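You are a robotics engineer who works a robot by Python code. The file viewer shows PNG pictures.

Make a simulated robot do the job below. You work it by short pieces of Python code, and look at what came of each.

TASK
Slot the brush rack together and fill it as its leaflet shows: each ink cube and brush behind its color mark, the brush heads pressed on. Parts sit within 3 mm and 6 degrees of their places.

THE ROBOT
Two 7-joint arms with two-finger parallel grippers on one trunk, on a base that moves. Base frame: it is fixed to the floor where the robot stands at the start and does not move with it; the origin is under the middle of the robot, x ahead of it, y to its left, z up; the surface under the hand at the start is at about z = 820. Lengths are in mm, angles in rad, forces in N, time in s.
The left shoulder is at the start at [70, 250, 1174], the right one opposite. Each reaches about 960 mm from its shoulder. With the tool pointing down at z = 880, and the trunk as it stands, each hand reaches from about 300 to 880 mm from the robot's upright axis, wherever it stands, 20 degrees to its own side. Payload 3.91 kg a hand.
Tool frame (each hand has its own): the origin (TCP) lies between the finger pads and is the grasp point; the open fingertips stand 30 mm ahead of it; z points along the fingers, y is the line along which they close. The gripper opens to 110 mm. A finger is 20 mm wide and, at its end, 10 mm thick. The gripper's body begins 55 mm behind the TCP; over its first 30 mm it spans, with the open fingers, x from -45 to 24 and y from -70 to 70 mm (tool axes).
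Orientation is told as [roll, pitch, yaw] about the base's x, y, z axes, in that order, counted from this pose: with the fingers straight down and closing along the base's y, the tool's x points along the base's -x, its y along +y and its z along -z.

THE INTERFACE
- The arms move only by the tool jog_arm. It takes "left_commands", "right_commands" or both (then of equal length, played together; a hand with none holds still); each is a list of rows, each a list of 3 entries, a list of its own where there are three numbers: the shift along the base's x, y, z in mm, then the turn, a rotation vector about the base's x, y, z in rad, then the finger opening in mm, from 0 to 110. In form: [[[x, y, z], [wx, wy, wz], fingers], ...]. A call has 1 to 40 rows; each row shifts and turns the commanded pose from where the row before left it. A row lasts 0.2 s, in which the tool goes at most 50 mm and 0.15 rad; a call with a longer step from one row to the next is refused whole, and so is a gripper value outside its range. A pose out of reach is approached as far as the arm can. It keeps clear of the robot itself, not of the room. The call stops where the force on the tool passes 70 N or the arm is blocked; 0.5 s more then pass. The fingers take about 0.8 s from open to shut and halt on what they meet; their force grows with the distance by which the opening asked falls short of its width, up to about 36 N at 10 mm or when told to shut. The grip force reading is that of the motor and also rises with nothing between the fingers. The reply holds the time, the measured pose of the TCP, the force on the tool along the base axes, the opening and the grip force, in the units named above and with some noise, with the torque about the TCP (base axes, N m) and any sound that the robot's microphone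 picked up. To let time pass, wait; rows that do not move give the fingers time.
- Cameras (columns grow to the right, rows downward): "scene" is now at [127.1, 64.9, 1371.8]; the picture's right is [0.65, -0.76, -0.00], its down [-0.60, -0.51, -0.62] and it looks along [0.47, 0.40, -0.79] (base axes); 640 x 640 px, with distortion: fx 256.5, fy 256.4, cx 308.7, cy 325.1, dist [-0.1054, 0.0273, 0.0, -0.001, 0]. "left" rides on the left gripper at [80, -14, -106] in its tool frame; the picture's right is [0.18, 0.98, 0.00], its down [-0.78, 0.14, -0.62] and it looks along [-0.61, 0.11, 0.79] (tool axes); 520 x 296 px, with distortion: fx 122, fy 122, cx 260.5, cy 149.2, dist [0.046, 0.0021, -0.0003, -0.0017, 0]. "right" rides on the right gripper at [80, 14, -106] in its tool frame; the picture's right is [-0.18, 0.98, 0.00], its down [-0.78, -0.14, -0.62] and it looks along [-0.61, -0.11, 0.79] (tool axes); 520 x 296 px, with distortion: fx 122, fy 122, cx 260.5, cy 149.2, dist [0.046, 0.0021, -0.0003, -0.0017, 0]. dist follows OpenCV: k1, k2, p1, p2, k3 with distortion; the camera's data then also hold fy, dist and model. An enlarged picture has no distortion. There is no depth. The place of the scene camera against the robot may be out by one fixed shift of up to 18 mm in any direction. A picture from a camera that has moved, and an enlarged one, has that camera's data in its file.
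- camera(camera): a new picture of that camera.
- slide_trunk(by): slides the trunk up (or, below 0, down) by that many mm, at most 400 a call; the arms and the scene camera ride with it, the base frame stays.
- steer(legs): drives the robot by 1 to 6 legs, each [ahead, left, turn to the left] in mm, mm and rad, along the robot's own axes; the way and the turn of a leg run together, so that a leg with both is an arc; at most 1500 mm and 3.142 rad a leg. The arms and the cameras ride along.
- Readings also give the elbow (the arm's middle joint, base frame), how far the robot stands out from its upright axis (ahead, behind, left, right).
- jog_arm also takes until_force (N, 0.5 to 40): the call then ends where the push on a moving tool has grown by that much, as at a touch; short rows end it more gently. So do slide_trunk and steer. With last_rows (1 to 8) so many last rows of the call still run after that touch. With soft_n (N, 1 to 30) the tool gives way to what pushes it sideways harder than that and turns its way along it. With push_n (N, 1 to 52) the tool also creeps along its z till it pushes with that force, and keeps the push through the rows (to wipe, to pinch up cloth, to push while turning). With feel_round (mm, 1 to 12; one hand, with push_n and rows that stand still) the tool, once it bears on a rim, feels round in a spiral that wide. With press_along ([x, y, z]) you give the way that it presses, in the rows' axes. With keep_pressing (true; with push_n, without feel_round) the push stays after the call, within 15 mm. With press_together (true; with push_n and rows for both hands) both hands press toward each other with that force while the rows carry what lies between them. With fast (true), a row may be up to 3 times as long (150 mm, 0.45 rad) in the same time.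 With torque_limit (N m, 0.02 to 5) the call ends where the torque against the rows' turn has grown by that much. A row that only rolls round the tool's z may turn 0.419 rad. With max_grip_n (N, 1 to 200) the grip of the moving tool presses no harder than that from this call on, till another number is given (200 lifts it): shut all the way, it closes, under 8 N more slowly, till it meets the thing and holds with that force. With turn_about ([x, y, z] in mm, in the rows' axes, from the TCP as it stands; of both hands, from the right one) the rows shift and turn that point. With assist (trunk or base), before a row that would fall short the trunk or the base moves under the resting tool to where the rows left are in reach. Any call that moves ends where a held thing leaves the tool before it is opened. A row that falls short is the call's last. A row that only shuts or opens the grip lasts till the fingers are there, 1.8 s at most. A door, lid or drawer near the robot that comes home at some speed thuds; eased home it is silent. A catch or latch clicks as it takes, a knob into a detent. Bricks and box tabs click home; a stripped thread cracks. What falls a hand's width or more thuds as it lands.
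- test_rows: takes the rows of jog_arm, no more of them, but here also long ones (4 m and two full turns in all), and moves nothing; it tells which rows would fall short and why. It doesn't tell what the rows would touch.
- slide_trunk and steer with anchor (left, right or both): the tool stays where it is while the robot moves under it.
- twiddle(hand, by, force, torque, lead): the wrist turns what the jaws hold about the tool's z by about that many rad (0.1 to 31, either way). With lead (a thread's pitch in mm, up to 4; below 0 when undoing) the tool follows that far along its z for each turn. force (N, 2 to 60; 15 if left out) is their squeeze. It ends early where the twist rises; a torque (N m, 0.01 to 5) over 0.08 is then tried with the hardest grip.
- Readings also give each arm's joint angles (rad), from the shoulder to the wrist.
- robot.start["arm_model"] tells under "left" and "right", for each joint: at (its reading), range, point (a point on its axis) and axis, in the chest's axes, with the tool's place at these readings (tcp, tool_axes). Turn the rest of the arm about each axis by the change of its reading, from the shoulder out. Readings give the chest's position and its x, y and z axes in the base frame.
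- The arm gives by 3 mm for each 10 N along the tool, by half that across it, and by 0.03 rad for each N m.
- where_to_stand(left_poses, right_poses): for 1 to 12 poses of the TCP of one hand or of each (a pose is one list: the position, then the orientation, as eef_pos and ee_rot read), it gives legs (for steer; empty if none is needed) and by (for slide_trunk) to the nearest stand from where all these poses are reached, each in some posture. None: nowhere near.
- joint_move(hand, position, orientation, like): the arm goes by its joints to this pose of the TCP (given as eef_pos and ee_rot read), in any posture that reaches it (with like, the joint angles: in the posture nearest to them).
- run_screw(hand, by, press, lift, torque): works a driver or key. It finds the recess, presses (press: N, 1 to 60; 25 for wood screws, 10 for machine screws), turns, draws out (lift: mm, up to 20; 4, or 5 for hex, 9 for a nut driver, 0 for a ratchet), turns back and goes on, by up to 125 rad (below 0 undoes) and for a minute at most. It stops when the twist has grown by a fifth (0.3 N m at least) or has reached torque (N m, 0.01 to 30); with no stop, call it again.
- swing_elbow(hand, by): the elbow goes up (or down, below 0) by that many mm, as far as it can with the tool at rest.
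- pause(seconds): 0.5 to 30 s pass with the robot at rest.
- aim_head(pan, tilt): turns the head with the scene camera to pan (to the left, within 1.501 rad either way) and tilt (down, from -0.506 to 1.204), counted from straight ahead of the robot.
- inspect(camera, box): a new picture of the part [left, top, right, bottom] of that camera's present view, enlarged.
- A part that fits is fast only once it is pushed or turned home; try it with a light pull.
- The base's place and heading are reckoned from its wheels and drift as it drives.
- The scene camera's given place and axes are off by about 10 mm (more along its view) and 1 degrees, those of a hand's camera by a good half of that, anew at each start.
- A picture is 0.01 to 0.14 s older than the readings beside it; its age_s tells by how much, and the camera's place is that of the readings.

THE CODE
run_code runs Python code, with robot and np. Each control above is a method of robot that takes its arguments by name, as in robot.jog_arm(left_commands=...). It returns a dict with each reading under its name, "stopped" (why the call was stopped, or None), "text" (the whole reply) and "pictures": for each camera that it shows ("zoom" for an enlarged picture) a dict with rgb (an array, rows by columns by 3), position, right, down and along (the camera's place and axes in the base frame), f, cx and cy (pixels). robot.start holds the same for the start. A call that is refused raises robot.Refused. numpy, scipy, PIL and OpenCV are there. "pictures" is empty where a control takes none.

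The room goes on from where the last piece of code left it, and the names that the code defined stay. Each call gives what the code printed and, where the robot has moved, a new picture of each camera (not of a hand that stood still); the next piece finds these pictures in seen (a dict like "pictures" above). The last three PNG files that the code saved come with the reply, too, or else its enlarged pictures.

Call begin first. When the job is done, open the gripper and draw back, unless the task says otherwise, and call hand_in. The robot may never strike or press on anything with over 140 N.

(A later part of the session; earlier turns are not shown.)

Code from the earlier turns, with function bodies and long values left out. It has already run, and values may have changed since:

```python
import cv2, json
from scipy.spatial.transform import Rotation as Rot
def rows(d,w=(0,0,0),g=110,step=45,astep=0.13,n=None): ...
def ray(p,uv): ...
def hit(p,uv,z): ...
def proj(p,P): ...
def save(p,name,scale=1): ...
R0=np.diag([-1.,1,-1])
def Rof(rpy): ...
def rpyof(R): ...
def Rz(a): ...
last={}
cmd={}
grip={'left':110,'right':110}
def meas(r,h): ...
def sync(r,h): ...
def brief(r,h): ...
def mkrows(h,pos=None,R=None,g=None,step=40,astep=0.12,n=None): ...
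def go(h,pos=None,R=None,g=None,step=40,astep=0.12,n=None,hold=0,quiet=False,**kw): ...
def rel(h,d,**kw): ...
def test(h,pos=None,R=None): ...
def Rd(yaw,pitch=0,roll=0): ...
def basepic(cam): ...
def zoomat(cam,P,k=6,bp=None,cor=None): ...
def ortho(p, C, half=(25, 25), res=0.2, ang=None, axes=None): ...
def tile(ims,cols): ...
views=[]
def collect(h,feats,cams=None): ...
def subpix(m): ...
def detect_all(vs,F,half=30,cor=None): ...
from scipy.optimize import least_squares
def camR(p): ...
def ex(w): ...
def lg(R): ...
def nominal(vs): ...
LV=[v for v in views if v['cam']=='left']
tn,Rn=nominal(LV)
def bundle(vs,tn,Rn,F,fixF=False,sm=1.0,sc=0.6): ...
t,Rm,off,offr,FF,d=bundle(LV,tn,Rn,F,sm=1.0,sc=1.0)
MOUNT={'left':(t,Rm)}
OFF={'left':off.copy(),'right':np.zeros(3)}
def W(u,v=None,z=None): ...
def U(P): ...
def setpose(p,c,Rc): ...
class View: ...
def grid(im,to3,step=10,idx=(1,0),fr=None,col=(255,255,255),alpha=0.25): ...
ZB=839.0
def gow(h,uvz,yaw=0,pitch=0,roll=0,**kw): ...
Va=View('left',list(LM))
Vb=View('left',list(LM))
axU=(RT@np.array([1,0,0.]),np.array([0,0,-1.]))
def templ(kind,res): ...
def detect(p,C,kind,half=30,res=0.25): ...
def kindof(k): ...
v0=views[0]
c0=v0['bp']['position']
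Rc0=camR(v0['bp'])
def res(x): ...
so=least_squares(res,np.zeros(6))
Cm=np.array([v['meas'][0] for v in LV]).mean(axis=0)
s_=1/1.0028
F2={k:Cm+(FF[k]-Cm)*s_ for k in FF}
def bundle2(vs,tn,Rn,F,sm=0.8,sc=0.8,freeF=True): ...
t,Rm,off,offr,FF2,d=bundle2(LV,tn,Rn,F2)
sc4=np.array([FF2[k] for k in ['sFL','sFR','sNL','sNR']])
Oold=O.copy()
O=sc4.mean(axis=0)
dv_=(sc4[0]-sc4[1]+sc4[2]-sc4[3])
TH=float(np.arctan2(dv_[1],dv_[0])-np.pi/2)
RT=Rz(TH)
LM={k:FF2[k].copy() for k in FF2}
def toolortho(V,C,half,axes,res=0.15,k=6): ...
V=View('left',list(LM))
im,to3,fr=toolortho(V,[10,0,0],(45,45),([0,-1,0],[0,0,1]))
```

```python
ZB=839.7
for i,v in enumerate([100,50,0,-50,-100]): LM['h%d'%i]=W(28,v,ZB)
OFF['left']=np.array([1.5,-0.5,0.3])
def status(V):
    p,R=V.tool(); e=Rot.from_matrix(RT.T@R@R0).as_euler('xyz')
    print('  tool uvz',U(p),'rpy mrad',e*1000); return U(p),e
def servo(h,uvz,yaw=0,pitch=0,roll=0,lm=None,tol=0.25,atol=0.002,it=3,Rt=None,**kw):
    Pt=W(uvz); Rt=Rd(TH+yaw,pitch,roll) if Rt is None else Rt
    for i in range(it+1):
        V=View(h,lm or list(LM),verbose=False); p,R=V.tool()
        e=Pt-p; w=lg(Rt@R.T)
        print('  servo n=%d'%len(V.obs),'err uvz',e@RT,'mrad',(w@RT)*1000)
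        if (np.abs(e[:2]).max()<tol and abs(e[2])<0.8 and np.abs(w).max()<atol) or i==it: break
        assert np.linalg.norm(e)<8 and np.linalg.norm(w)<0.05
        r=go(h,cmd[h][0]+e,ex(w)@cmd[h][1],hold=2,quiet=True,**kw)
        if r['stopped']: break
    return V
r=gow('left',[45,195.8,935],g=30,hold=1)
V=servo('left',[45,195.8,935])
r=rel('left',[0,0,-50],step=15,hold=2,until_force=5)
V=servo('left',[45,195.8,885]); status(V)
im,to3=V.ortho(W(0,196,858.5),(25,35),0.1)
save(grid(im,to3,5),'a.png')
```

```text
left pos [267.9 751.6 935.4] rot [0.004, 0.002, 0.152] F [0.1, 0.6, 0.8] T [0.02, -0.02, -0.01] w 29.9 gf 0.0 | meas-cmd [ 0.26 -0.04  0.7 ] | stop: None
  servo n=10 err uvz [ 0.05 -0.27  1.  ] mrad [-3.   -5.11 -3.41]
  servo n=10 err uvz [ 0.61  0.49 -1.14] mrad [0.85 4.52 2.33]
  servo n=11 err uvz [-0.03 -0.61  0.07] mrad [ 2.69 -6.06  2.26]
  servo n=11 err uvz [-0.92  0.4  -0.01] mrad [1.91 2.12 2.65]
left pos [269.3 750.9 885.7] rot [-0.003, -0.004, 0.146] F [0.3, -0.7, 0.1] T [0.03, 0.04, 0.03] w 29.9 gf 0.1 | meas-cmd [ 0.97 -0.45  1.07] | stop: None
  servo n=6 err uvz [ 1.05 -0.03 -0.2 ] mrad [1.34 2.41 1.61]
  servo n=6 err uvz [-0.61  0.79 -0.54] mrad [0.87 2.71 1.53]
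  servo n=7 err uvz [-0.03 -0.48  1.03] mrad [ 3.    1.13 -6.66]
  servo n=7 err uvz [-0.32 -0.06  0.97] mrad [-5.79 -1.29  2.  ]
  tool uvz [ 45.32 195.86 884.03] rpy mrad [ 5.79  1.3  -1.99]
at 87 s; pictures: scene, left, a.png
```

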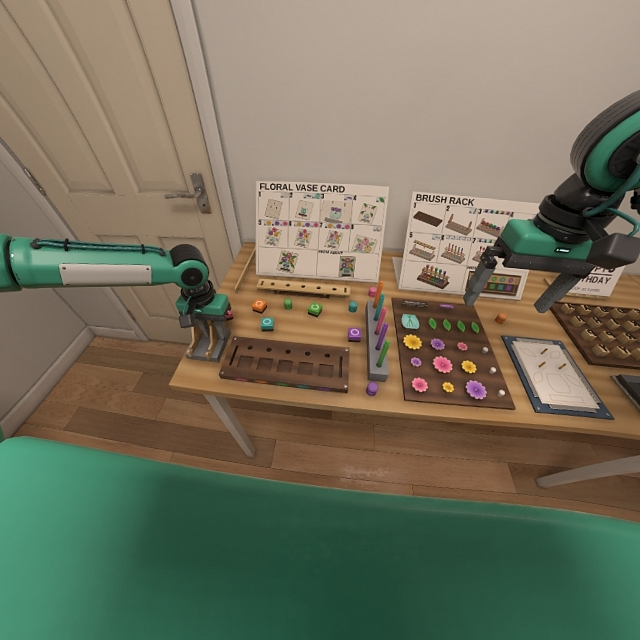

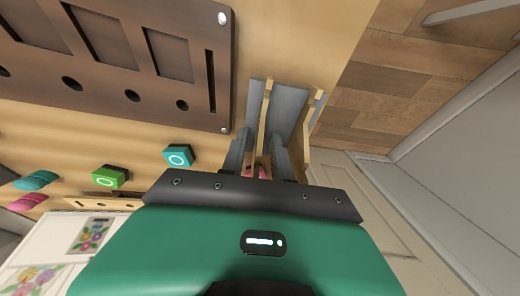

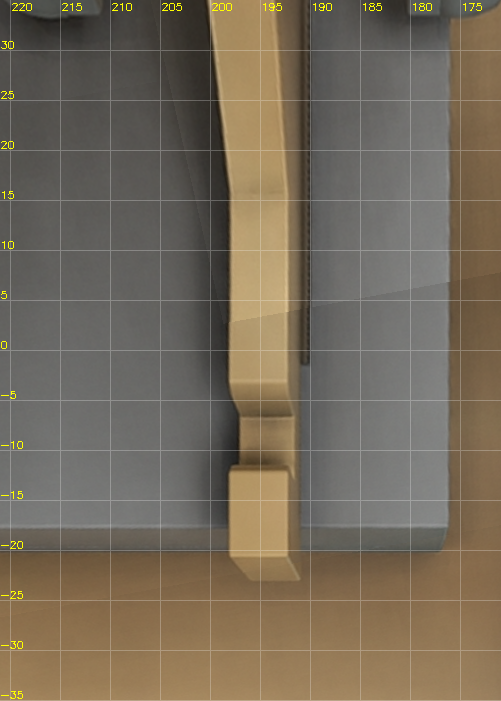

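```python
def probe(d,**kw):
    r=rel('left',RT@np.array(d,float),quiet=True,**kw)
    V=View('left',list(LM),verbose=False); p,R=V.tool()
    print(d,kw,'act-cmd',(p-cmd['left'][0])@RT,(lg(R@cmd['left'][1].T)@RT)*1000,'meas-act',(meas(r,'left')[0]-p)@RT, 'chest',r['chest position'])
for d in [[0,0,0],[0,0,0],[0,0,0],[0,0,0.3],[0,0,0.3],[0,0,0.3],[0,0.3,0],[0,0.3,0],[0,-0.6,0],[0,0,2],[0,0,-2]]: probe(d,hold=1)
for d in [[0,0,2],[0,0,-2],[0,0,2],[0,0,-2]]: probe(d,until_force=10)
for d in [[0,0,2],[0,0,-2]]: probe(d,hold=10)
```

```text
[0, 0, 0] {'hold': 1} act-cmd [ 0.65 -0.53 -0.82] [-0.17  1.56  0.41] meas-act [-0.51 -1.19 -0.09] chest [-194.9, 361.6, 1169.0]
[0, 0, 0] {'hold': 1} act-cmd [ 0.31 -0.42 -0.44] [1.23 1.16 1.24] meas-act [-0.17 -1.31 -0.48] chest [-194.9, 361.6, 1169.0]
[0, 0, 0] {'hold': 1} act-cmd [ 0.62 -0.5  -0.87] [-0.24  1.65  0.49] meas-act [-0.48 -1.23 -0.05] chest [-194.9, 361.6, 1169.0]
[0, 0, 0.3] {'hold': 1} act-cmd [ 0.57 -0.59  0.02] [-0.2   1.71  0.06] meas-act [-0.85  0.14  0.56] chest [-194.9, 361.6, 1169.0]
[0, 0, 0.3] {'hold': 1} act-cmd [ 0.44 -1.18  0.15] [0.73 1.14 0.81] meas-act [ 0.5  -0.56 -0.87] chest [-194.9, 361.6, 1169.0]
[0, 0, 0.3] {'hold': 1} act-cmd [ 0.62 -1.62  0.34] [-0.04  1.87 -0.02] meas-act [ 0.97 -1.23  1.65] chest [-194.9, 361.6, 1169.0]
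[0, 0.3, 0] {'hold': 1} act-cmd [ 1.35 -1.06  0.79] [-0.1   1.67  0.3 ] meas-act [ 0.16 -0.57  1.2 ] chest [-194.9, 361.6, 1169.0]
[0, 0.3, 0] {'hold': 1} act-cmd [ 1.28 -0.93  0.19] [0.62 1.63 1.14] meas-act [ 1.35 -0.96 -1.21] chest [-194.9, 361.6, 1169.0]
[0, -0.6, 0] {'hold': 1} act-cmd [ 0.36 -0.64 -0.09] [-0.26  1.57  0.09] meas-act [-0.38 -0.05  0.78] chest [-195.0, 361.6, 1169.0]
[0, 0, 2] {'hold': 1} act-cmd [ 0.36 -0.56 -0.14] [-0.03  1.48  0.25] meas-act [ 0.61 -0.28  0.83] chest [-195.0, 361.6, 1169.0]
[0, 0, -2] {'hold': 1} act-cmd [ 1.23 -0.5  -0.03] [-0.18  1.73  0.43] meas-act [0.37 0.48 0.31] chest [-194.8, 361.6, 1169.0]
[0, 0, 2] {'until_force': 10} act-cmd [ 0.76 -0.48 -0.37] [0.06 1.64 0.49] meas-act [ 0.82  0.26 -0.05] chest [-195.0, 361.6, 1169.0]
[0, 0, -2] {'until_force': 10} act-cmd [ 1.38 -0.35 -0.14] [1.24 1.45 1.13] meas-act [ 1.45 -0.26 -0.37] chest [-194.9, 361.6, 1169.0]
[0, 0, 2] {'until_force': 10} act-cmd [ 1.12 -0.43 -0.39] [-0.07  1.69  0.42] meas-act [-0.16  0.19  0.88] chest [-195.0, 361.6, 1169.0]
[0, 0, -2] {'until_force': 10} act-cmd [ 1.09 -0.48 -0.13] [-0.48  1.69  0.19] meas-act [ 0.57  0.85 -0.29] chest [-194.9, 361.6, 1169.0]
[0, 0, 2] {'hold': 10} act-cmd [ 0.81 -0.4   0.29] [1.29 1.42 1.01] meas-act [ 1.23 -0.09  0.3 ] chest [-194.9, 361.6, 1169.0]
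[0, 0, -2] {'hold': 10} act-cmd [ 0.77 -0.38  0.37] [1.09 1.39 1.11] meas-act [-0.19 -0.4   0.02] chest [-194.9, 361.6, 1169.0]
at 100 s; pictures: scene, 566_zoom.png, 567_zoom.png, 568_zoom.png
```

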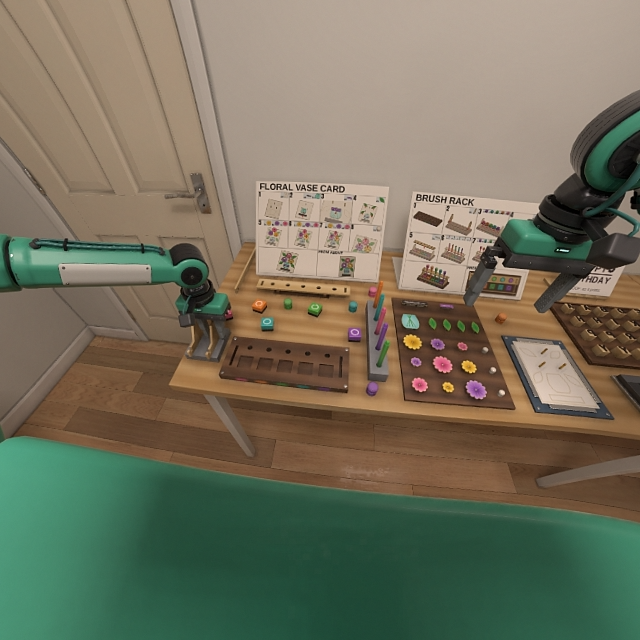

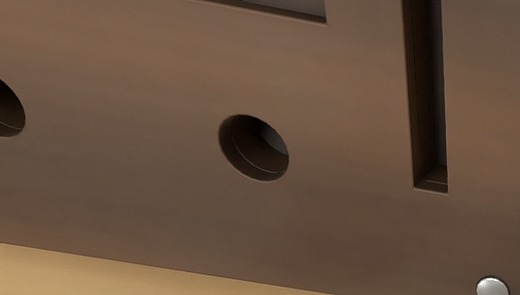

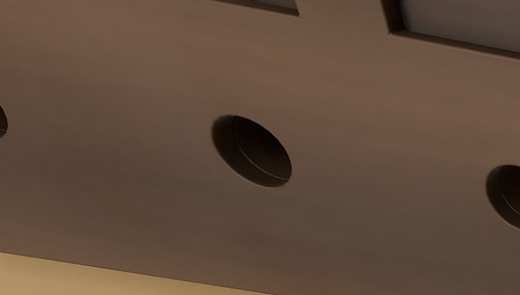

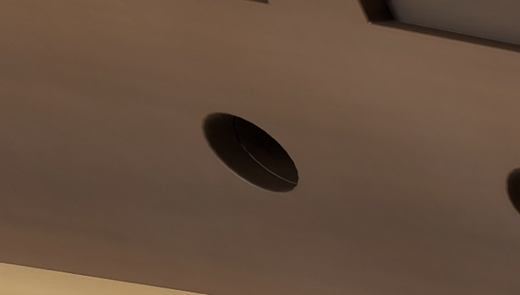

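```python
def servo(h,uvz,yaw=0,pitch=0,roll=0,lm=None,tol=0.3,atol=0.005,it=4,Rt=None,ztol=1.0,**kw):
    Pt=W(uvz); Rt=Rd(TH+yaw,pitch,roll) if Rt is None else Rt
    for i in range(it+1):
        V=View(h,lm or list(LM),verbose=False); p,R=V.tool()
        e=Pt-p; w=lg(Rt@R.T)
        print('  servo n=%d'%len(V.obs),'err uvz',e@RT,'mrad',(w@RT)*1000)
        aok=np.abs(w).max()<atol
        if (np.abs((e@RT)[:2]).max()<tol and abs(e[2])<ztol and aok) or i==it: break
        assert np.linalg.norm(e)<8 and np.linalg.norm(w)<0.05
        r=go(h,cmd[h][0]+e*(0.8 if np.linalg.norm(e)<1.2 else 1),cmd[h][1] if aok else ex(w*0.8)@cmd[h][1],hold=1,quiet=True,**kw)
        if r['stopped']: break
    return V
V=servo('left',[45,195.1,885])
r=go('left',g=0,hold=3)
V=View('left',list(LM)); status(V); Vg=V
im,to3=V.ortho(W(0,196,858.5),(15,30),0.1); a=grid(im,to3,5)
r=rel('left',[0,0,25],step=5,hold=2,until_force=15)
V=View('left',list(LM)); q,_=status(V)
im,to3=V.ortho(W(0,196,858.5+q[2]-U(Vg.tool()[0])[2]),(15,30),0.1); b=grid(im,to3,5)
save(tile([a,b],2),'a.png')
```

```text
servo n=6 err uvz [-0.43 -0.93 -1.19] mrad [-6.86 -0.97  1.24]
  servo n=7 err uvz [-0.78 -0.03  0.2 ] mrad [ 1.71 -1.3   1.83]
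  servo n=8 err uvz [0.01 0.09 0.04] mrad [ 3.27 -1.71  2.22]
left pos [269.1 749.8 886.1] rot [-0.002, 0.0, 0.144] F [0.4, 0.0, -0.4] T [0.0, 0.01, -0.03] w 5.2 gf 36.4 | meas-cmd [ 1.29 -0.79  1.31] | stop: None
left refined with ['teal', 'green', 'sFL', 'sNL', 'h0', 'h1', 'h2', 'h3'] shift [ 0.02  0.61 -0.42 -2.3   2.77 -0.33] res 0.29
  tool uvz [ 44.62 195.05 885.05] rpy mrad [-3.39  2.49 -2.27]
left pos [268.9 749.4 909.2] rot [-0.002, 0.0, 0.144] F [-0.1, -0.4, -0.6] T [-0.04, 0.0, -0.01] w 5.2 gf 35.9 | meas-cmd [ 1.09 -1.19 -0.59] | stop: None
left refined with ['teal', 'green', 'sFL', 'sNL', 'h0', 'h1', 'h2', 'h3'] shift [ 0.2   0.    0.08 -2.3   2.08  0.37] res 0.28
  tool uvz [ 44.97 194.48 909.34] rpy mrad [-3.59  1.87 -2.38]
at 104 s; pictures: scene, left, a.png
```

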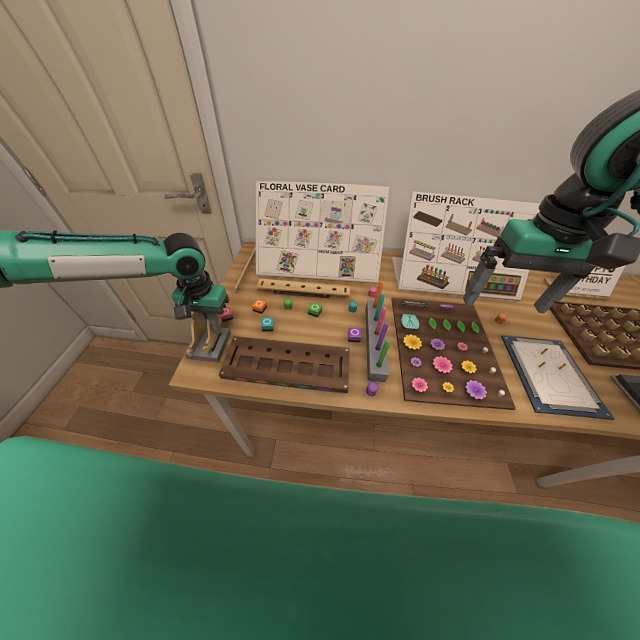

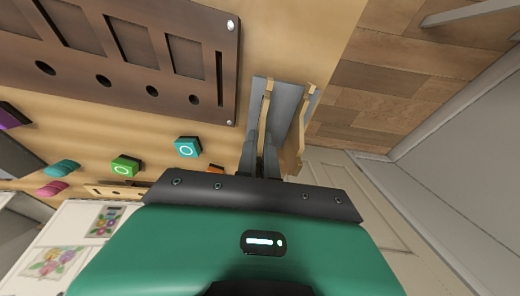

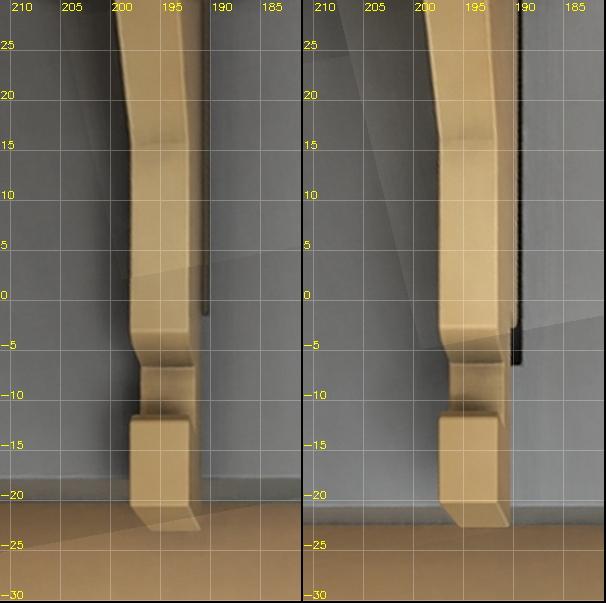

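```python
r=rel('left',[0,0,40],hold=2)
V=View('left',list(LM)); q,_=status(V)
Vs=View('scene',list(LM))
axU=(RT@np.array([1,0,0.]),np.array([0,0,-1.]))
p_,R_=V.tool()
im,to3=Vs.ortho(W(35,q[1]-3,q[2]-25),(65,45),0.15,axes=axU)
save(grid(im,to3,5,idx=(0,2),fr=lambda P:U(P)-q),'a.png')
im,to3=V.ortho(W(150,-215,945),(60,170),0.4,k=3)
save(grid(im,to3,10),'b.png')
im,to3=Vs.ortho(W(150,-215,945),(60,170),0.4,k=4)
save(grid(im,to3,10),'c.png'); print(U(V.c),U(Vs.c))
```

```text
left pos [268.2 750.5 950. ] rot [-0.002, 0.0, 0.144] F [0.4, 0.2, -0.4] T [0.0, 0.0, -0.01] w 5.2 gf 36.3 | meas-cmd [ 0.39 -0.09  0.21] | stop: None
left refined with ['orange', 'teal', 'green', 'purple', 'sFL', 'h0', 'h1', 'h2', 'h3', 'h4'] shift [-0.93  0.7   0.69 -0.28  2.47  0.82] res 0.09
  tool uvz [ 43.64 196.27 950.12] rpy mrad [-1.39  2.36 -1.89]
scene refined with ['pink', 'orange', 'teal', 'green', 'purple', 'sFL', 'sFR', 'sNL', 'sNR', 'h0', 'h1', 'h2', 'h3', 'h4'] shift [ 0.89  0.76 -0.85 -0.4  -0.11 -0.29] res 0.21
[ -39.59  184.27 1055.91] [-342.41  -98.52 1373.4 ]
at 104 s; pictures: scene, left, a.png, b.png, c.png
```

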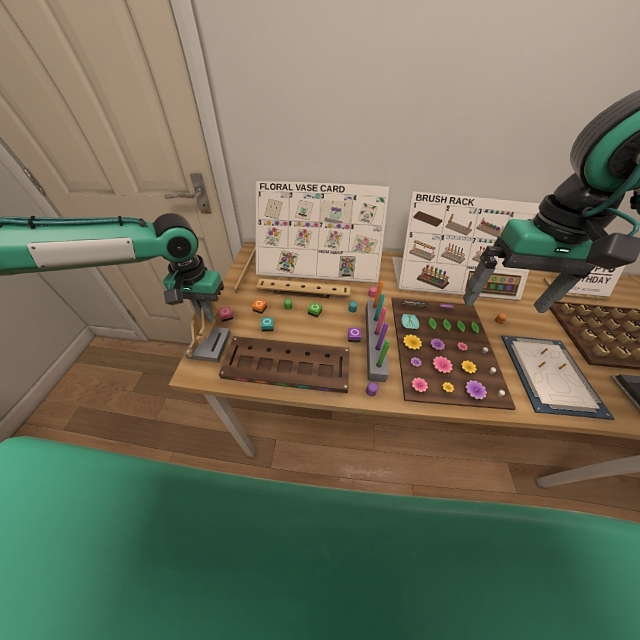

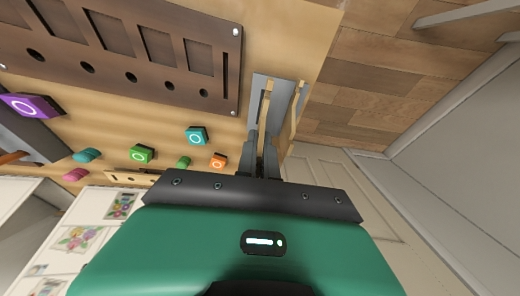

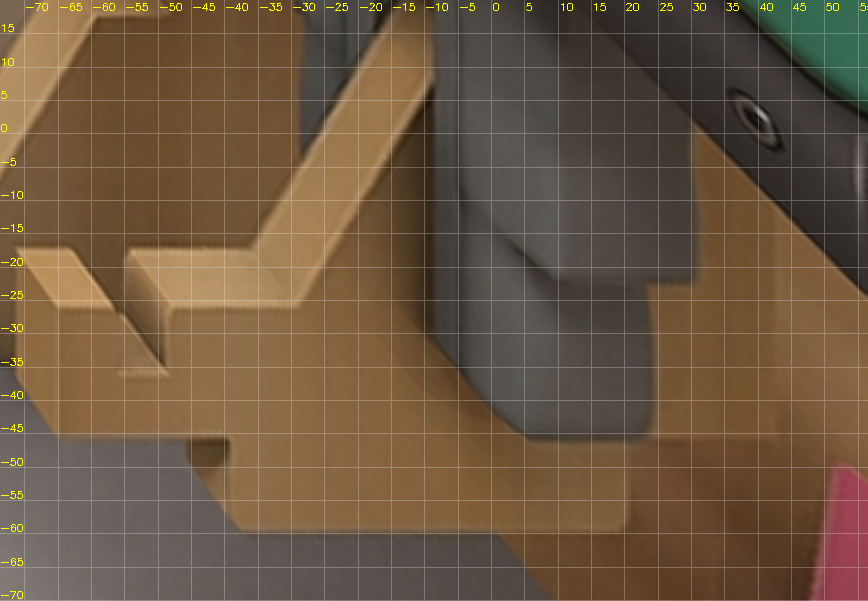

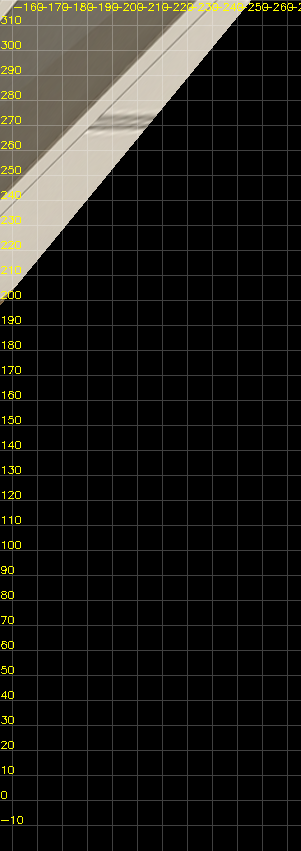

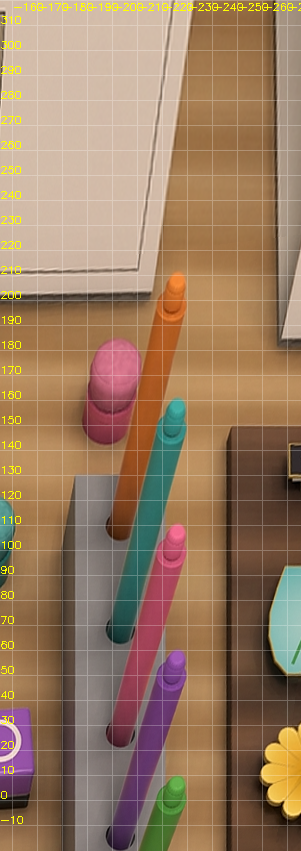

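```python
sync(last['r'],'right')
r=go('right',cmd['right'][0]+np.array([0,-100,0]),quiet=True)
r=rel('left',[0,0,15],quiet=True)
r=go('left',W(9.7,-135,965)-OFF['left'],hold=1)
r=rel('left',[0,0,-40],step=20,hold=1,until_force=5)
V=servo('left',[9.7,-135,925]); status(V)
Vs=View('scene',list(LM))
save(Vs.zoom(W(10,-170,920),4),'a.png')
```

```text
left pos [281.9 421.8 965.5] rot [-0.002, 0.0, 0.144] F [-0.7, 0.1, -0.3] T [0.03, 0.01, -0.01] w 5.2 gf 35.5 | meas-cmd [0.41 2.55 0.8 ] | stop: None
left pos [283.9 421.6 921.4] rot [0.0, 0.0, 0.146] F [-0.6, -0.2, 0.1] T [0.02, 0.0, -0.02] w 5.2 gf 36.3 | meas-cmd [ 2.41  2.35 -3.3 ] | stop: None
  servo n=10 err uvz [-0.64 -2.39  1.98] mrad [ 0.01 -3.67  1.57]
  servo n=9 err uvz [ 0.15  1.42 -0.49] mrad [ 1.03 -2.95  2.35]
  servo n=9 err uvz [-0.03  0.66  0.08] mrad [ 0.63 -2.84  2.63]
  servo n=9 err uvz [ 0.2  -0.44 -0.76] mrad [ 1.29 -2.85  2.46]
  servo n=9 err uvz [ 0.14 -0.61 -0.85] mrad [ 0.97 -3.12  2.34]
  tool uvz [   9.56 -134.39  925.85] rpy mrad [-0.97  3.12 -2.35]
scene refined with ['pink', 'orange', 'teal', 'green', 'sFL', 'sNL', 'sNR', 'h0', 'h1', 'h2', 'h3', 'h4'] shift [ 1.21  0.91 -0.77 -0.51  0.37 -0.33] res 0.19
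at 114 s; pictures: scene, right, left, a.png
```

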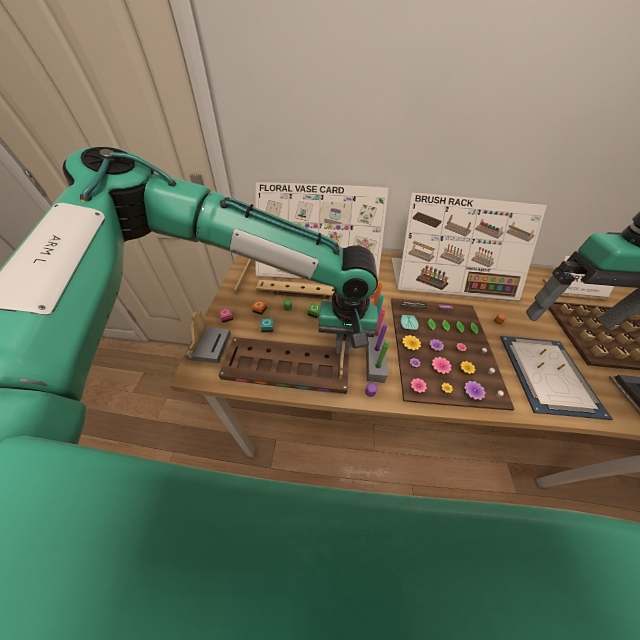

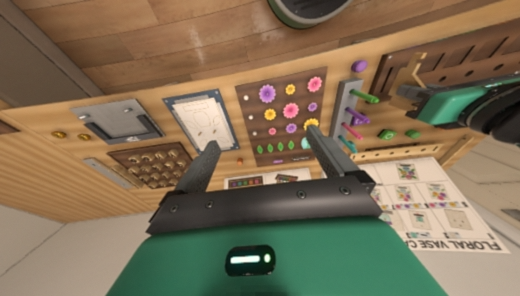

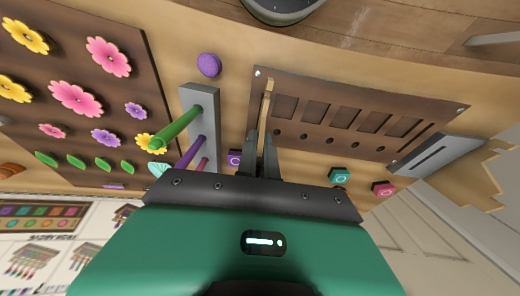

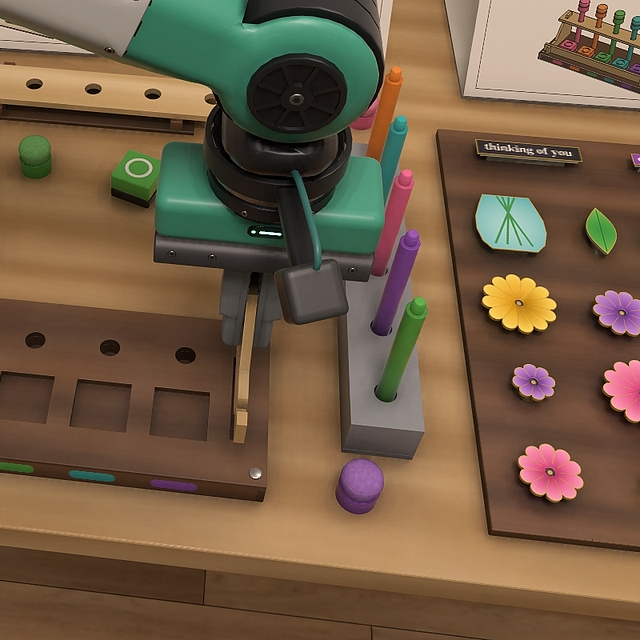

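```python
r=rel('left',[0,0,-21],step=10,hold=1)
V=servo('left',[9.7,-135,904]); status(V)
r=rel('left',[0,0,-20],step=2,until_force=8)
V=View('left',list(LM)); status(V)
save(V.zoom(W(-30,-135,850),3),'a.png')
Vs=View('scene'); save(Vs.zoom(W(0,-135,860),6),'b.png')
```

```text
left pos [282.1 419.1 904.3] rot [-0.002, 0.0, 0.144] F [0.1, 0.4, -0.5] T [-0.01, 0.04, 0.01] w 5.2 gf 36.0 | meas-cmd [ 0.85  0.68 -0.35] | stop: None
  servo n=9 err uvz [ 0.8  -0.49 -0.61] mrad [ 1.11 -2.95  3.2 ]
  servo n=9 err uvz [ 0.18  0.2  -0.43] mrad [ 1.26 -2.93  2.84]
  tool uvz [   9.52 -135.2   904.43] rpy mrad [-1.27  2.93 -2.84]
left pos [282.6 418.8 885.2] rot [0.0, 0.0, 0.144] F [0.3, 0.5, 2.8] T [0.02, -0.01, -0.05] w 5.2 gf 35.7 | meas-cmd [0.66 0.67 1.03] | stop: None
left refined with ['pink', 'sFL', 'sNL', 'h0', 'h1', 'h2', 'h3', 'h4'] shift [ 0.31  0.4  -0.1  -0.11  4.51  0.57] res 0.22
  tool uvz [  10.02 -135.13  885.03] rpy mrad [ 0.17  4.33 -2.49]
at 118 s; pictures: scene, left, a.png, b.png
```

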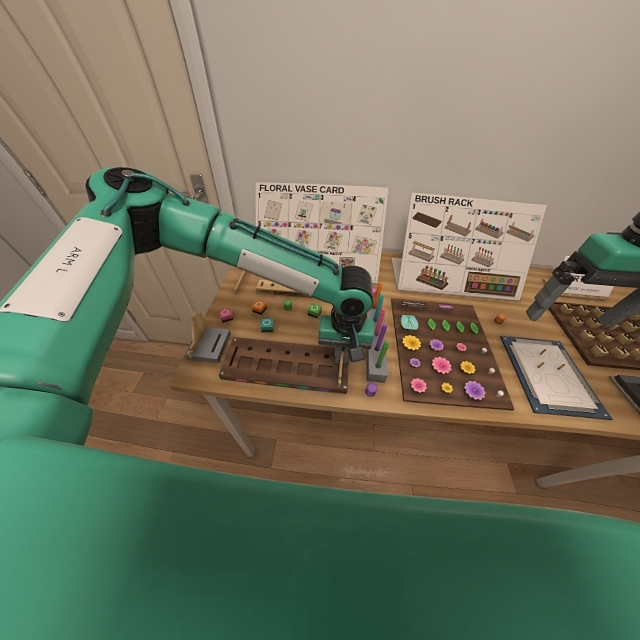

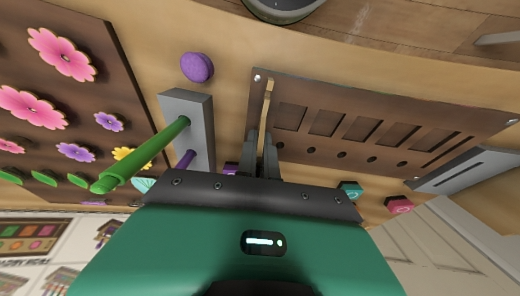

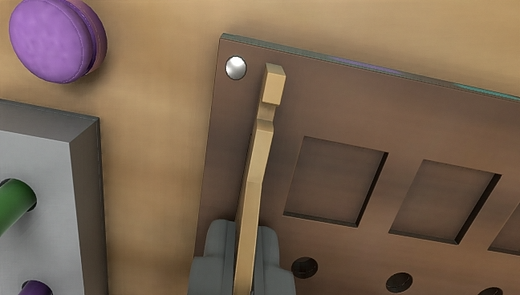

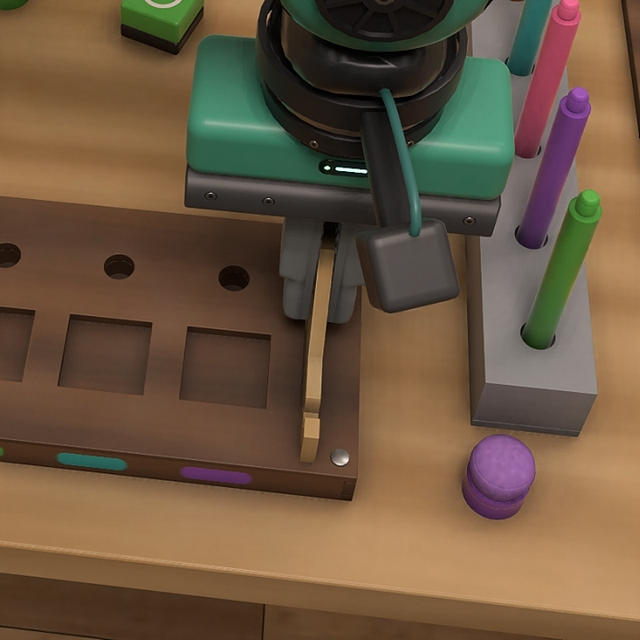

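```python
r=rel('left',[0,0,-6],step=1,until_force=14)
V=View('left',list(LM)); status(V)
r=robot.pause(seconds=0.5); brief(r,'left')
```

```text
left pos [282.7 418.7 885.2] rot [0.0, 0.0, 0.144] F [-3.0, 0.8, 2.7] T [0.03, 0.07, 0.04] w 5.2 gf 35.8 | meas-cmd [0.76 0.57 7.03] | stop: stopped in row 6 (left hand): the force on the tool changed by as much as was asked; the commanded pose now lies on the row's line, as far along as the tool got
    ["stopped in row 6 (left hand): the force on the tool changed by as much as was asked; the commanded pose now lies on the row's line, as far along as the tool got"]
left refined with ['pink', 'sFL', 'sNL', 'h0', 'h1', 'h2', 'h3', 'h4'] shift [ 0.09  0.13 -0.38  0.28  5.07  1.7 ] res 0.18
  tool uvz [  10.09 -135.3   885.1 ] rpy mrad [ 0.65  5.54 -2.15]
left pos [282.7 418.7 885.2] rot [0.0, 0.002, 0.146] F [-3.1, 0.1, 3.8] T [0.02, 0.05, -0.02] w 5.2 gf 36.4 | meas-cmd [0. 0. 0.] | stop: None
at 121 s; pictures: scene, 831_zoom.png, 832_zoom.png, 833_zoom.png
```

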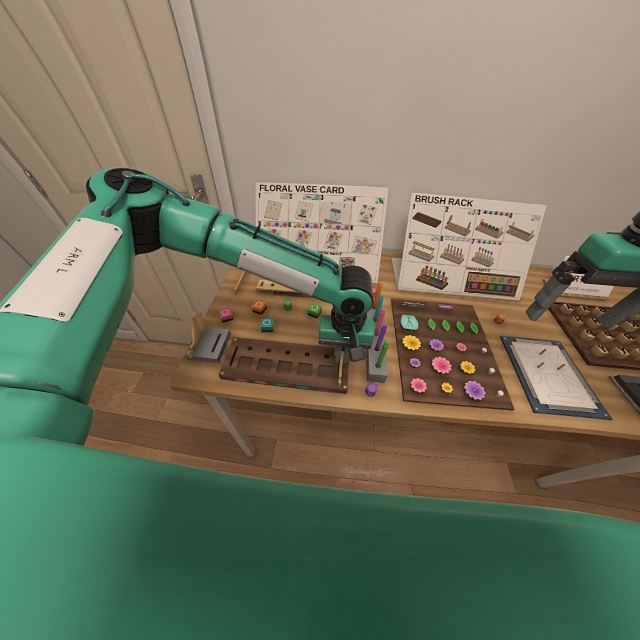

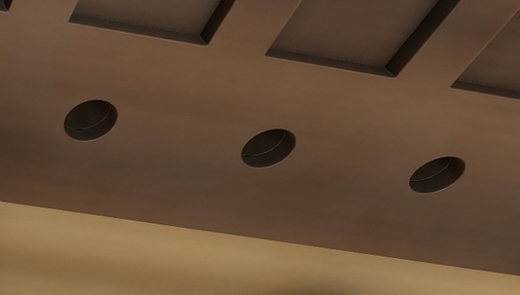

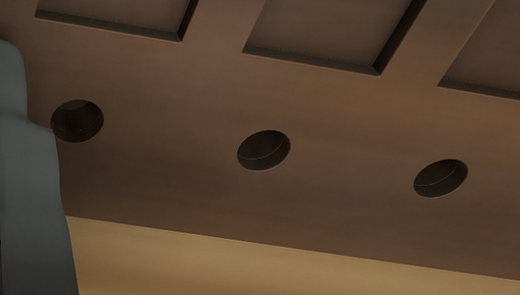

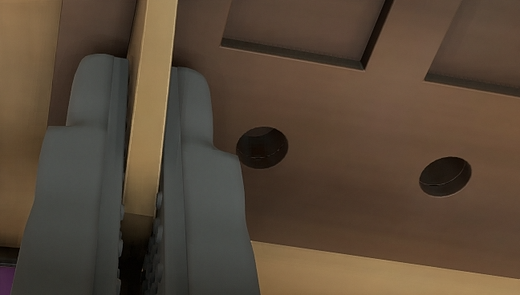

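```python
def go(h,pos=None,R=None,g=None,step=40,astep=0.12,n=None,hold=0,quiet=False,**kw):
    p0,Rc0=cmd[h]
    rw,pos,R,g=mkrows(h,pos,R,g,step,astep,n)
    rw=rw+[[[0,0,0],[0,0,0],float(g)]]*hold
    r=robot.jog_arm(**{h+'_commands':rw},**kw)
    grip[h]=g; cmd[h]=(pos,R); last['r']=r
    if not quiet or r['stopped'] or 'reach' in r['text']: brief(r,h)
    if r['stopped']:
        d=pos-p0; L=np.linalg.norm(d)
        if "on the row's line" in r['stopped'] and L>0 and np.linalg.norm(lg(R@Rc0.T))<1e-4:
            cmd[h]=(p0+d/L*((meas(r,h)[0]-OFF[h]-p0)@d/L),R)
        else: cmd[h]=(meas(r,h)[0]-OFF[h],meas(r,h)[1])
    elif any(k in kw for k in ['push_n','soft_n']) or 'reach' in r['text']: cmd[h]=(meas(r,h)[0]-OFF[h],meas(r,h)[1])
    return r
def brief(r,h):
    p,R=meas(r,h)
    print(h,'uvz',U(p),'rot',np.round(np.array(r[h+'_ee_rot'])-[0,0,TH],3).tolist(),'F',np.round(np.array(r[h+'_force'])@RT,1).tolist(),'T',np.round(np.array(r[h+'_wrist_torque'])@RT,2).tolist(),'w',r[h+'_gripper_width'],'gf',r[h+'_gripper_force'],'| m-c',p-cmd[h][0])
    ex_=[l[:330] for l in r['text'].split('\n') if not any(l.startswith(k) for k in ['time_s','left_','right_','trunk travel','robot x','stands out','chest','head pan','left joints allow','right joints allow'])]
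    if ex_: print('   ',ex_)
cmd['left']=(cmd['left'][0]-OFF['left'],cmd['left'][1])
r=rel('left',[0,0,3],step=1,hold=2,until_force=4)
V=View('left',list(LM)); status(V)
r=rel('left',[0,0,-9],step=1,until_force=14)
V=View('left',list(LM)); status(V)
blank=np.zeros((20,20,3),np.uint8)
save(V.zoom(W(-30,-135,850),3),'a.png')
```

```text
left uvz [   9.39 -134.4   887.6 ] rot [-0.002, 0.0, -0.002] F [-0.4, 0.4, 0.0] T [0.04, -0.02, -0.01] w 5.2 gf 35.9 | m-c [ 1.4  0.1 -0.3]
left refined with ['pink', 'sFL', 'sNL', 'h0', 'h1', 'h2', 'h3', 'h4'] shift [0.36 0.22 0.02 0.37 4.05 0.6 ] res 0.2
  tool uvz [   9.95 -135.17  887.29] rpy mrad [-0.01  4.35 -2.45]
left uvz [  10.02 -135.6   885.3 ] rot [0.0, 0.002, -0.002] F [-2.7, 0.3, 0.1] T [-0.0, 0.12, 0.05] w 5.2 gf 36.2 | m-c [ 2.2 -1.   6.4]
    ["stopped in row 9 (left hand): the force on the tool changed by as much as was asked; the commanded pose now lies on the row's line, as far along as the tool got"]
left refined with ['pink', 'sFL', 'sNL', 'h0', 'h1', 'h2', 'h3', 'h4'] shift [ 0.46  0.17 -0.1  -0.26  5.55  0.94] res 0.22
  tool uvz [  10.15 -135.39  885.16] rpy mrad [ 0.47  6.64 -2.02]
at 124 s; pictures: scene, a.png
```

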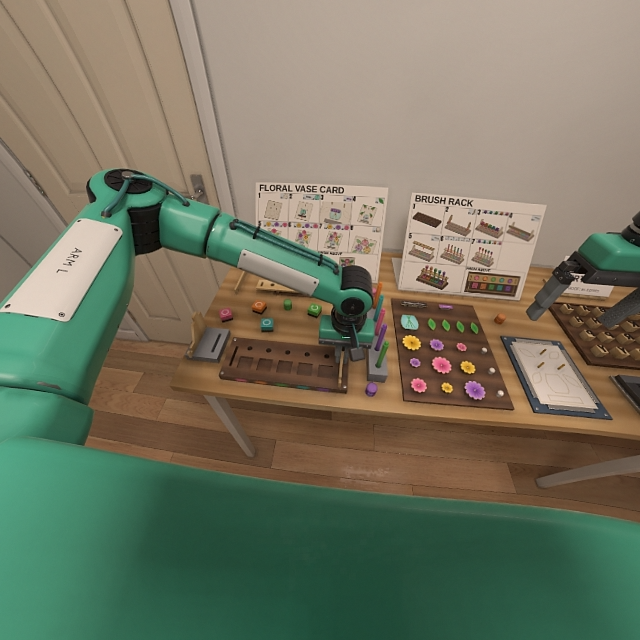

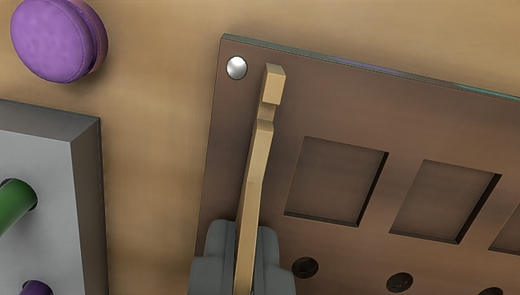

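```python
r=go('left',g=30,hold=2)
r=rel('left',[0,0,90],step=25,quiet=True)
V=View('left',list(LM)); status(V)
im,to3=V.ortho(W(0,-135,860),(20,70),0.15); a=grid(im,to3,5)
r=gow('left',[45,244.8,975],hold=1)
V=servo('left',[45,244.8,975],tol=0.8,it=2)
im,to3=V.ortho(W(20,245,859),(20,70),0.15); b=grid(im,to3,5)
im,to3=V.ortho(W(20,245,913),(20,70),0.15); c=grid(im,to3,5)
save(tile([a,b,c],3),'a.png')
```

```text
left uvz [  10.22 -135.63  884.9 ] rot [0.0, 0.004, -0.002] F [0.1, 0.3, -0.7] T [-0.04, 0.03, -0.01] w 30.6 gf 0.1 | m-c [ 2.4 -1.  -0.1]
left refined with ['pink', 'orange', 'teal', 'sFL', 'sFR', 'sNL', 'h0', 'h1', 'h2', 'h3', 'h4'] shift [ 0.52 -0.47  0.43  0.26  1.63  0.2 ] res 0.1
  tool uvz [  10.33 -135.05  976.17] rpy mrad [ 0.89  4.65 -2.23]
left uvz [ 44.29 242.88 975.9 ] rot [0.0, 0.004, -0.002] F [-0.2, 0.7, -0.6] T [0.01, -0.01, 0.02] w 30.6 gf 0.0 | m-c [ 1.08 -2.5   1.2 ]
  servo n=11 err uvz [ 0.71  1.31 -0.45] mrad [ 0.55 -5.33  2.35]
  servo n=10 err uvz [0.07 0.31 0.32] mrad [-0.53  1.47 -5.75]
  servo n=10 err uvz [-0.32 -0.56 -0.63] mrad [-0.1   1.01  2.98]
at 131 s; pictures: scene, left, a.png
```

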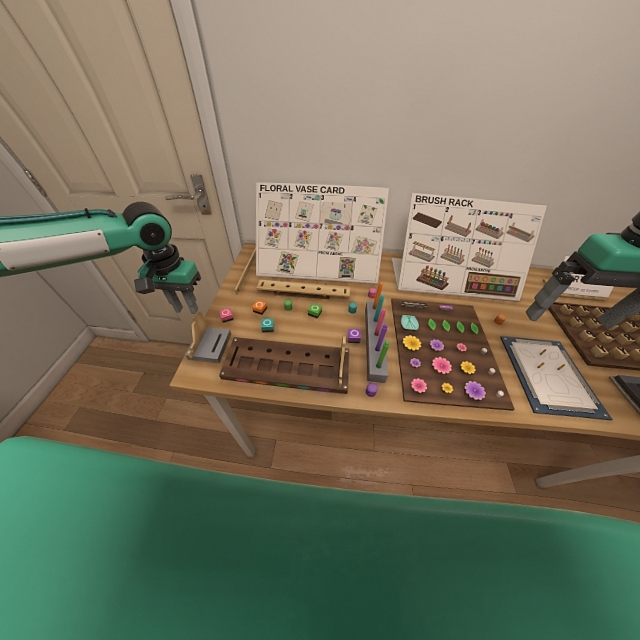

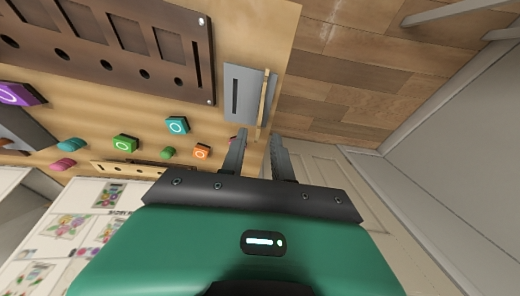

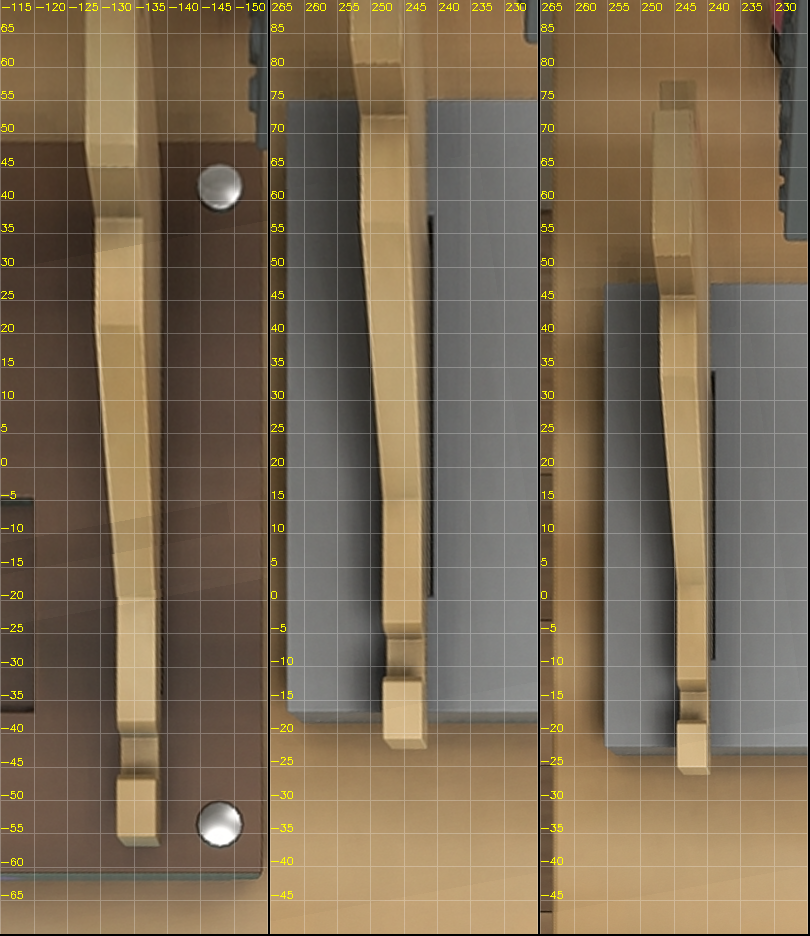

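```python
r=rel('left',[0,0,-50],step=25,quiet=True)
r=rel('left',[0,0,-40],step=10,hold=1,until_force=5)
V=servo('left',[45,245.1,885])
r=go('left',g=0,hold=3)
V=View('left',list(LM)); q,_=status(V)
im,to3=V.ortho(W(0,245,859),(15,30),0.1); a=grid(im,to3,5,fr=lambda P:U(P)-q)
r=rel('left',[0,0,35],step=5,hold=1,until_force=15)
r=go('left',cmd['left'][0]+RT@np.array([9.7-45,135-245.1,5]),step=25,hold=1)
r=rel('left',[0,0,-20],step=10,hold=1)
V=servo('left',[9.7,135,904]); q2,_=status(V)
im,to3=V.ortho(W(q2[0]-45,q2[1],859+q2[2]-q[2]),(15,30),0.1); b=grid(im,to3,5,fr=lambda P:U(P)-q2)
save(tile([a,b],2),'a.png')
```

```text
left uvz [ 47.23 246.28 885.5 ] rot [0.0, -0.004, -0.003] F [-0.4, -0.5, -0.4] T [-0.02, 0.01, 0.01] w 30.6 gf 0.0 | m-c [ 2.96 -0.36  0.99]
  servo n=5 err uvz [-0.95 -1.09 -0.73] mrad [-1.07  1.12  1.52]
  servo n=5 err uvz [0.98 0.29 0.3 ] mrad [-0.22  1.07  2.06]
  servo n=5 err uvz [ 0.27  0.18 -0.1 ] mrad [-0.68  1.36  1.68]
left uvz [ 45.13 245.08 884.8 ] rot [0.0, -0.002, -0.003] F [0.4, 0.7, 1.0] T [-0.0, 0.04, 0.01] w 5.4 gf 36.0 | m-c [ 1.09 -1.    0.79]
left refined with ['teal', 'green', 'sFL', 'h0', 'h1'] shift [-0.58 -0.8   0.18  0.31  2.61  1.15] res 0.1
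  tool uvz [ 44.69 244.73 885.12] rpy mrad [ 0.53 -0.36 -1.6 ]
left uvz [ 45.71 244.28 918.9 ] rot [0.0, -0.002, -0.003] F [0.7, -0.0, -0.4] T [-0.01, -0.04, 0.03] w 5.4 gf 36.2 | m-c [ 1.79 -1.7  -0.11]
left uvz [ 10.43 134.39 925.8 ] rot [0.0, -0.002, -0.003] F [-0.2, -0.3, -0.2] T [0.04, 0.01, 0.01] w 5.4 gf 36.3 | m-c [ 1.78 -1.5   1.79]
left uvz [ 10.38 133.38 904.8 ] rot [0.002, -0.002, -0.003] F [0.2, -0.8, 0.2] T [-0.01, -0.03, 0.01] w 5.4 gf 36.2 | m-c [ 1.88 -2.5   0.79]
  servo n=7 err uvz [-0.13  1.03 -2.11] mrad [-1.27  0.14  2.25]
  servo n=7 err uvz [-0.78 -0.25  0.49] mrad [-1.66  1.18  1.88]
  servo n=6 err uvz [0.27 0.14 0.35] mrad [-1.61  1.2   2.25]
  tool uvz [  9.43 134.86 903.65] rpy mrad [ 1.61 -1.19 -2.25]
at 142 s; pictures: scene, left, a.png
```

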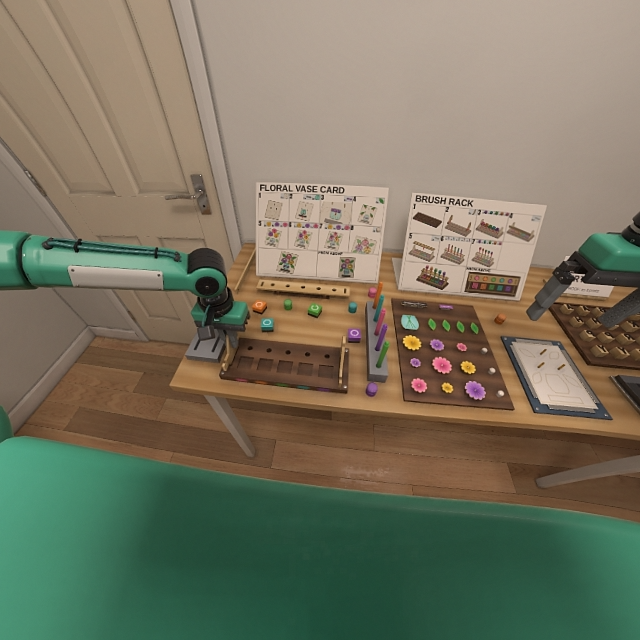

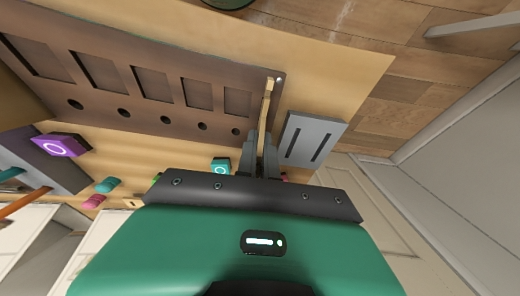

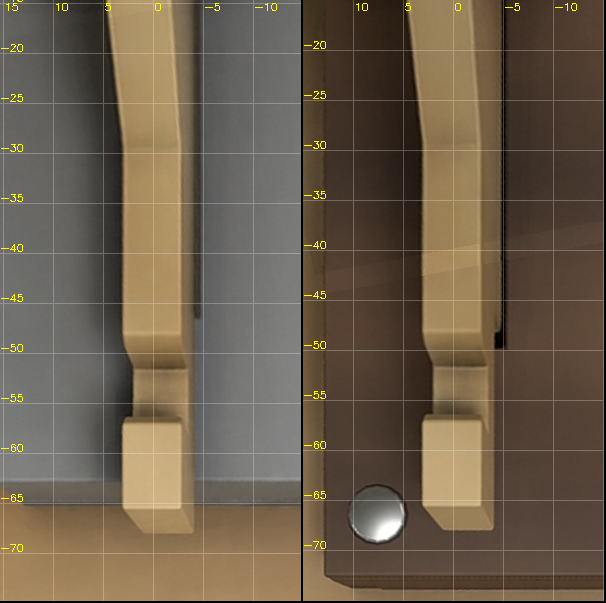

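```python
r=rel('left',[0,0,-26],step=2,until_force=12)
V=View('left',list(LM)); q,_=status(V)
if q[2]<886.3:
    r=go('left',g=30,hold=2)
    r=rel('left',[0,0,90],step=25,quiet=True)
    r=gow('left',[110,130,975],g=70,hold=1)
Vs=View('scene'); save(Vs.zoom(W(0,60,860),4),'b.png')
```

```text
left uvz [  9.24 134.56 885.1 ] rot [0.002, -0.002, -0.003] F [0.2, 0.9, 2.3] T [0.04, 0.05, -0.01] w 5.4 gf 35.9 | m-c [ 1.45 -2.21  8.81]
    ["stopped in row 13 (left hand): the force on the tool changed by as much as was asked; the commanded pose now lies on the row's line, as far along as the tool got"]
left refined with ['purple', 'h0', 'h1', 'h2', 'h3', 'h4'] shift [ 0.1  -0.13  0.34  0.54  1.72  1.01] res 0.07
  tool uvz [  9.56 134.95 885.01] rpy mrad [ 1.64 -0.95 -2.12]
left uvz [  8.96 134.71 884.6 ] rot [0.002, -0.002, -0.003] F [1.5, 0.7, 0.3] T [-0.03, 0.0, 0.01] w 30.5 gf 0.0 | m-c [ 1.15 -2.11 -0.2 ]
left uvz [110.09 129.44 974.2 ] rot [0.004, 0.0, -0.004] F [-0.8, -0.4, -0.7] T [-0.03, -0.01, 0.01] w 70.6 gf 0.0 | m-c [ 1.67 -1.04 -0.5 ]
at 149 s; pictures: scene, left, b.png
```

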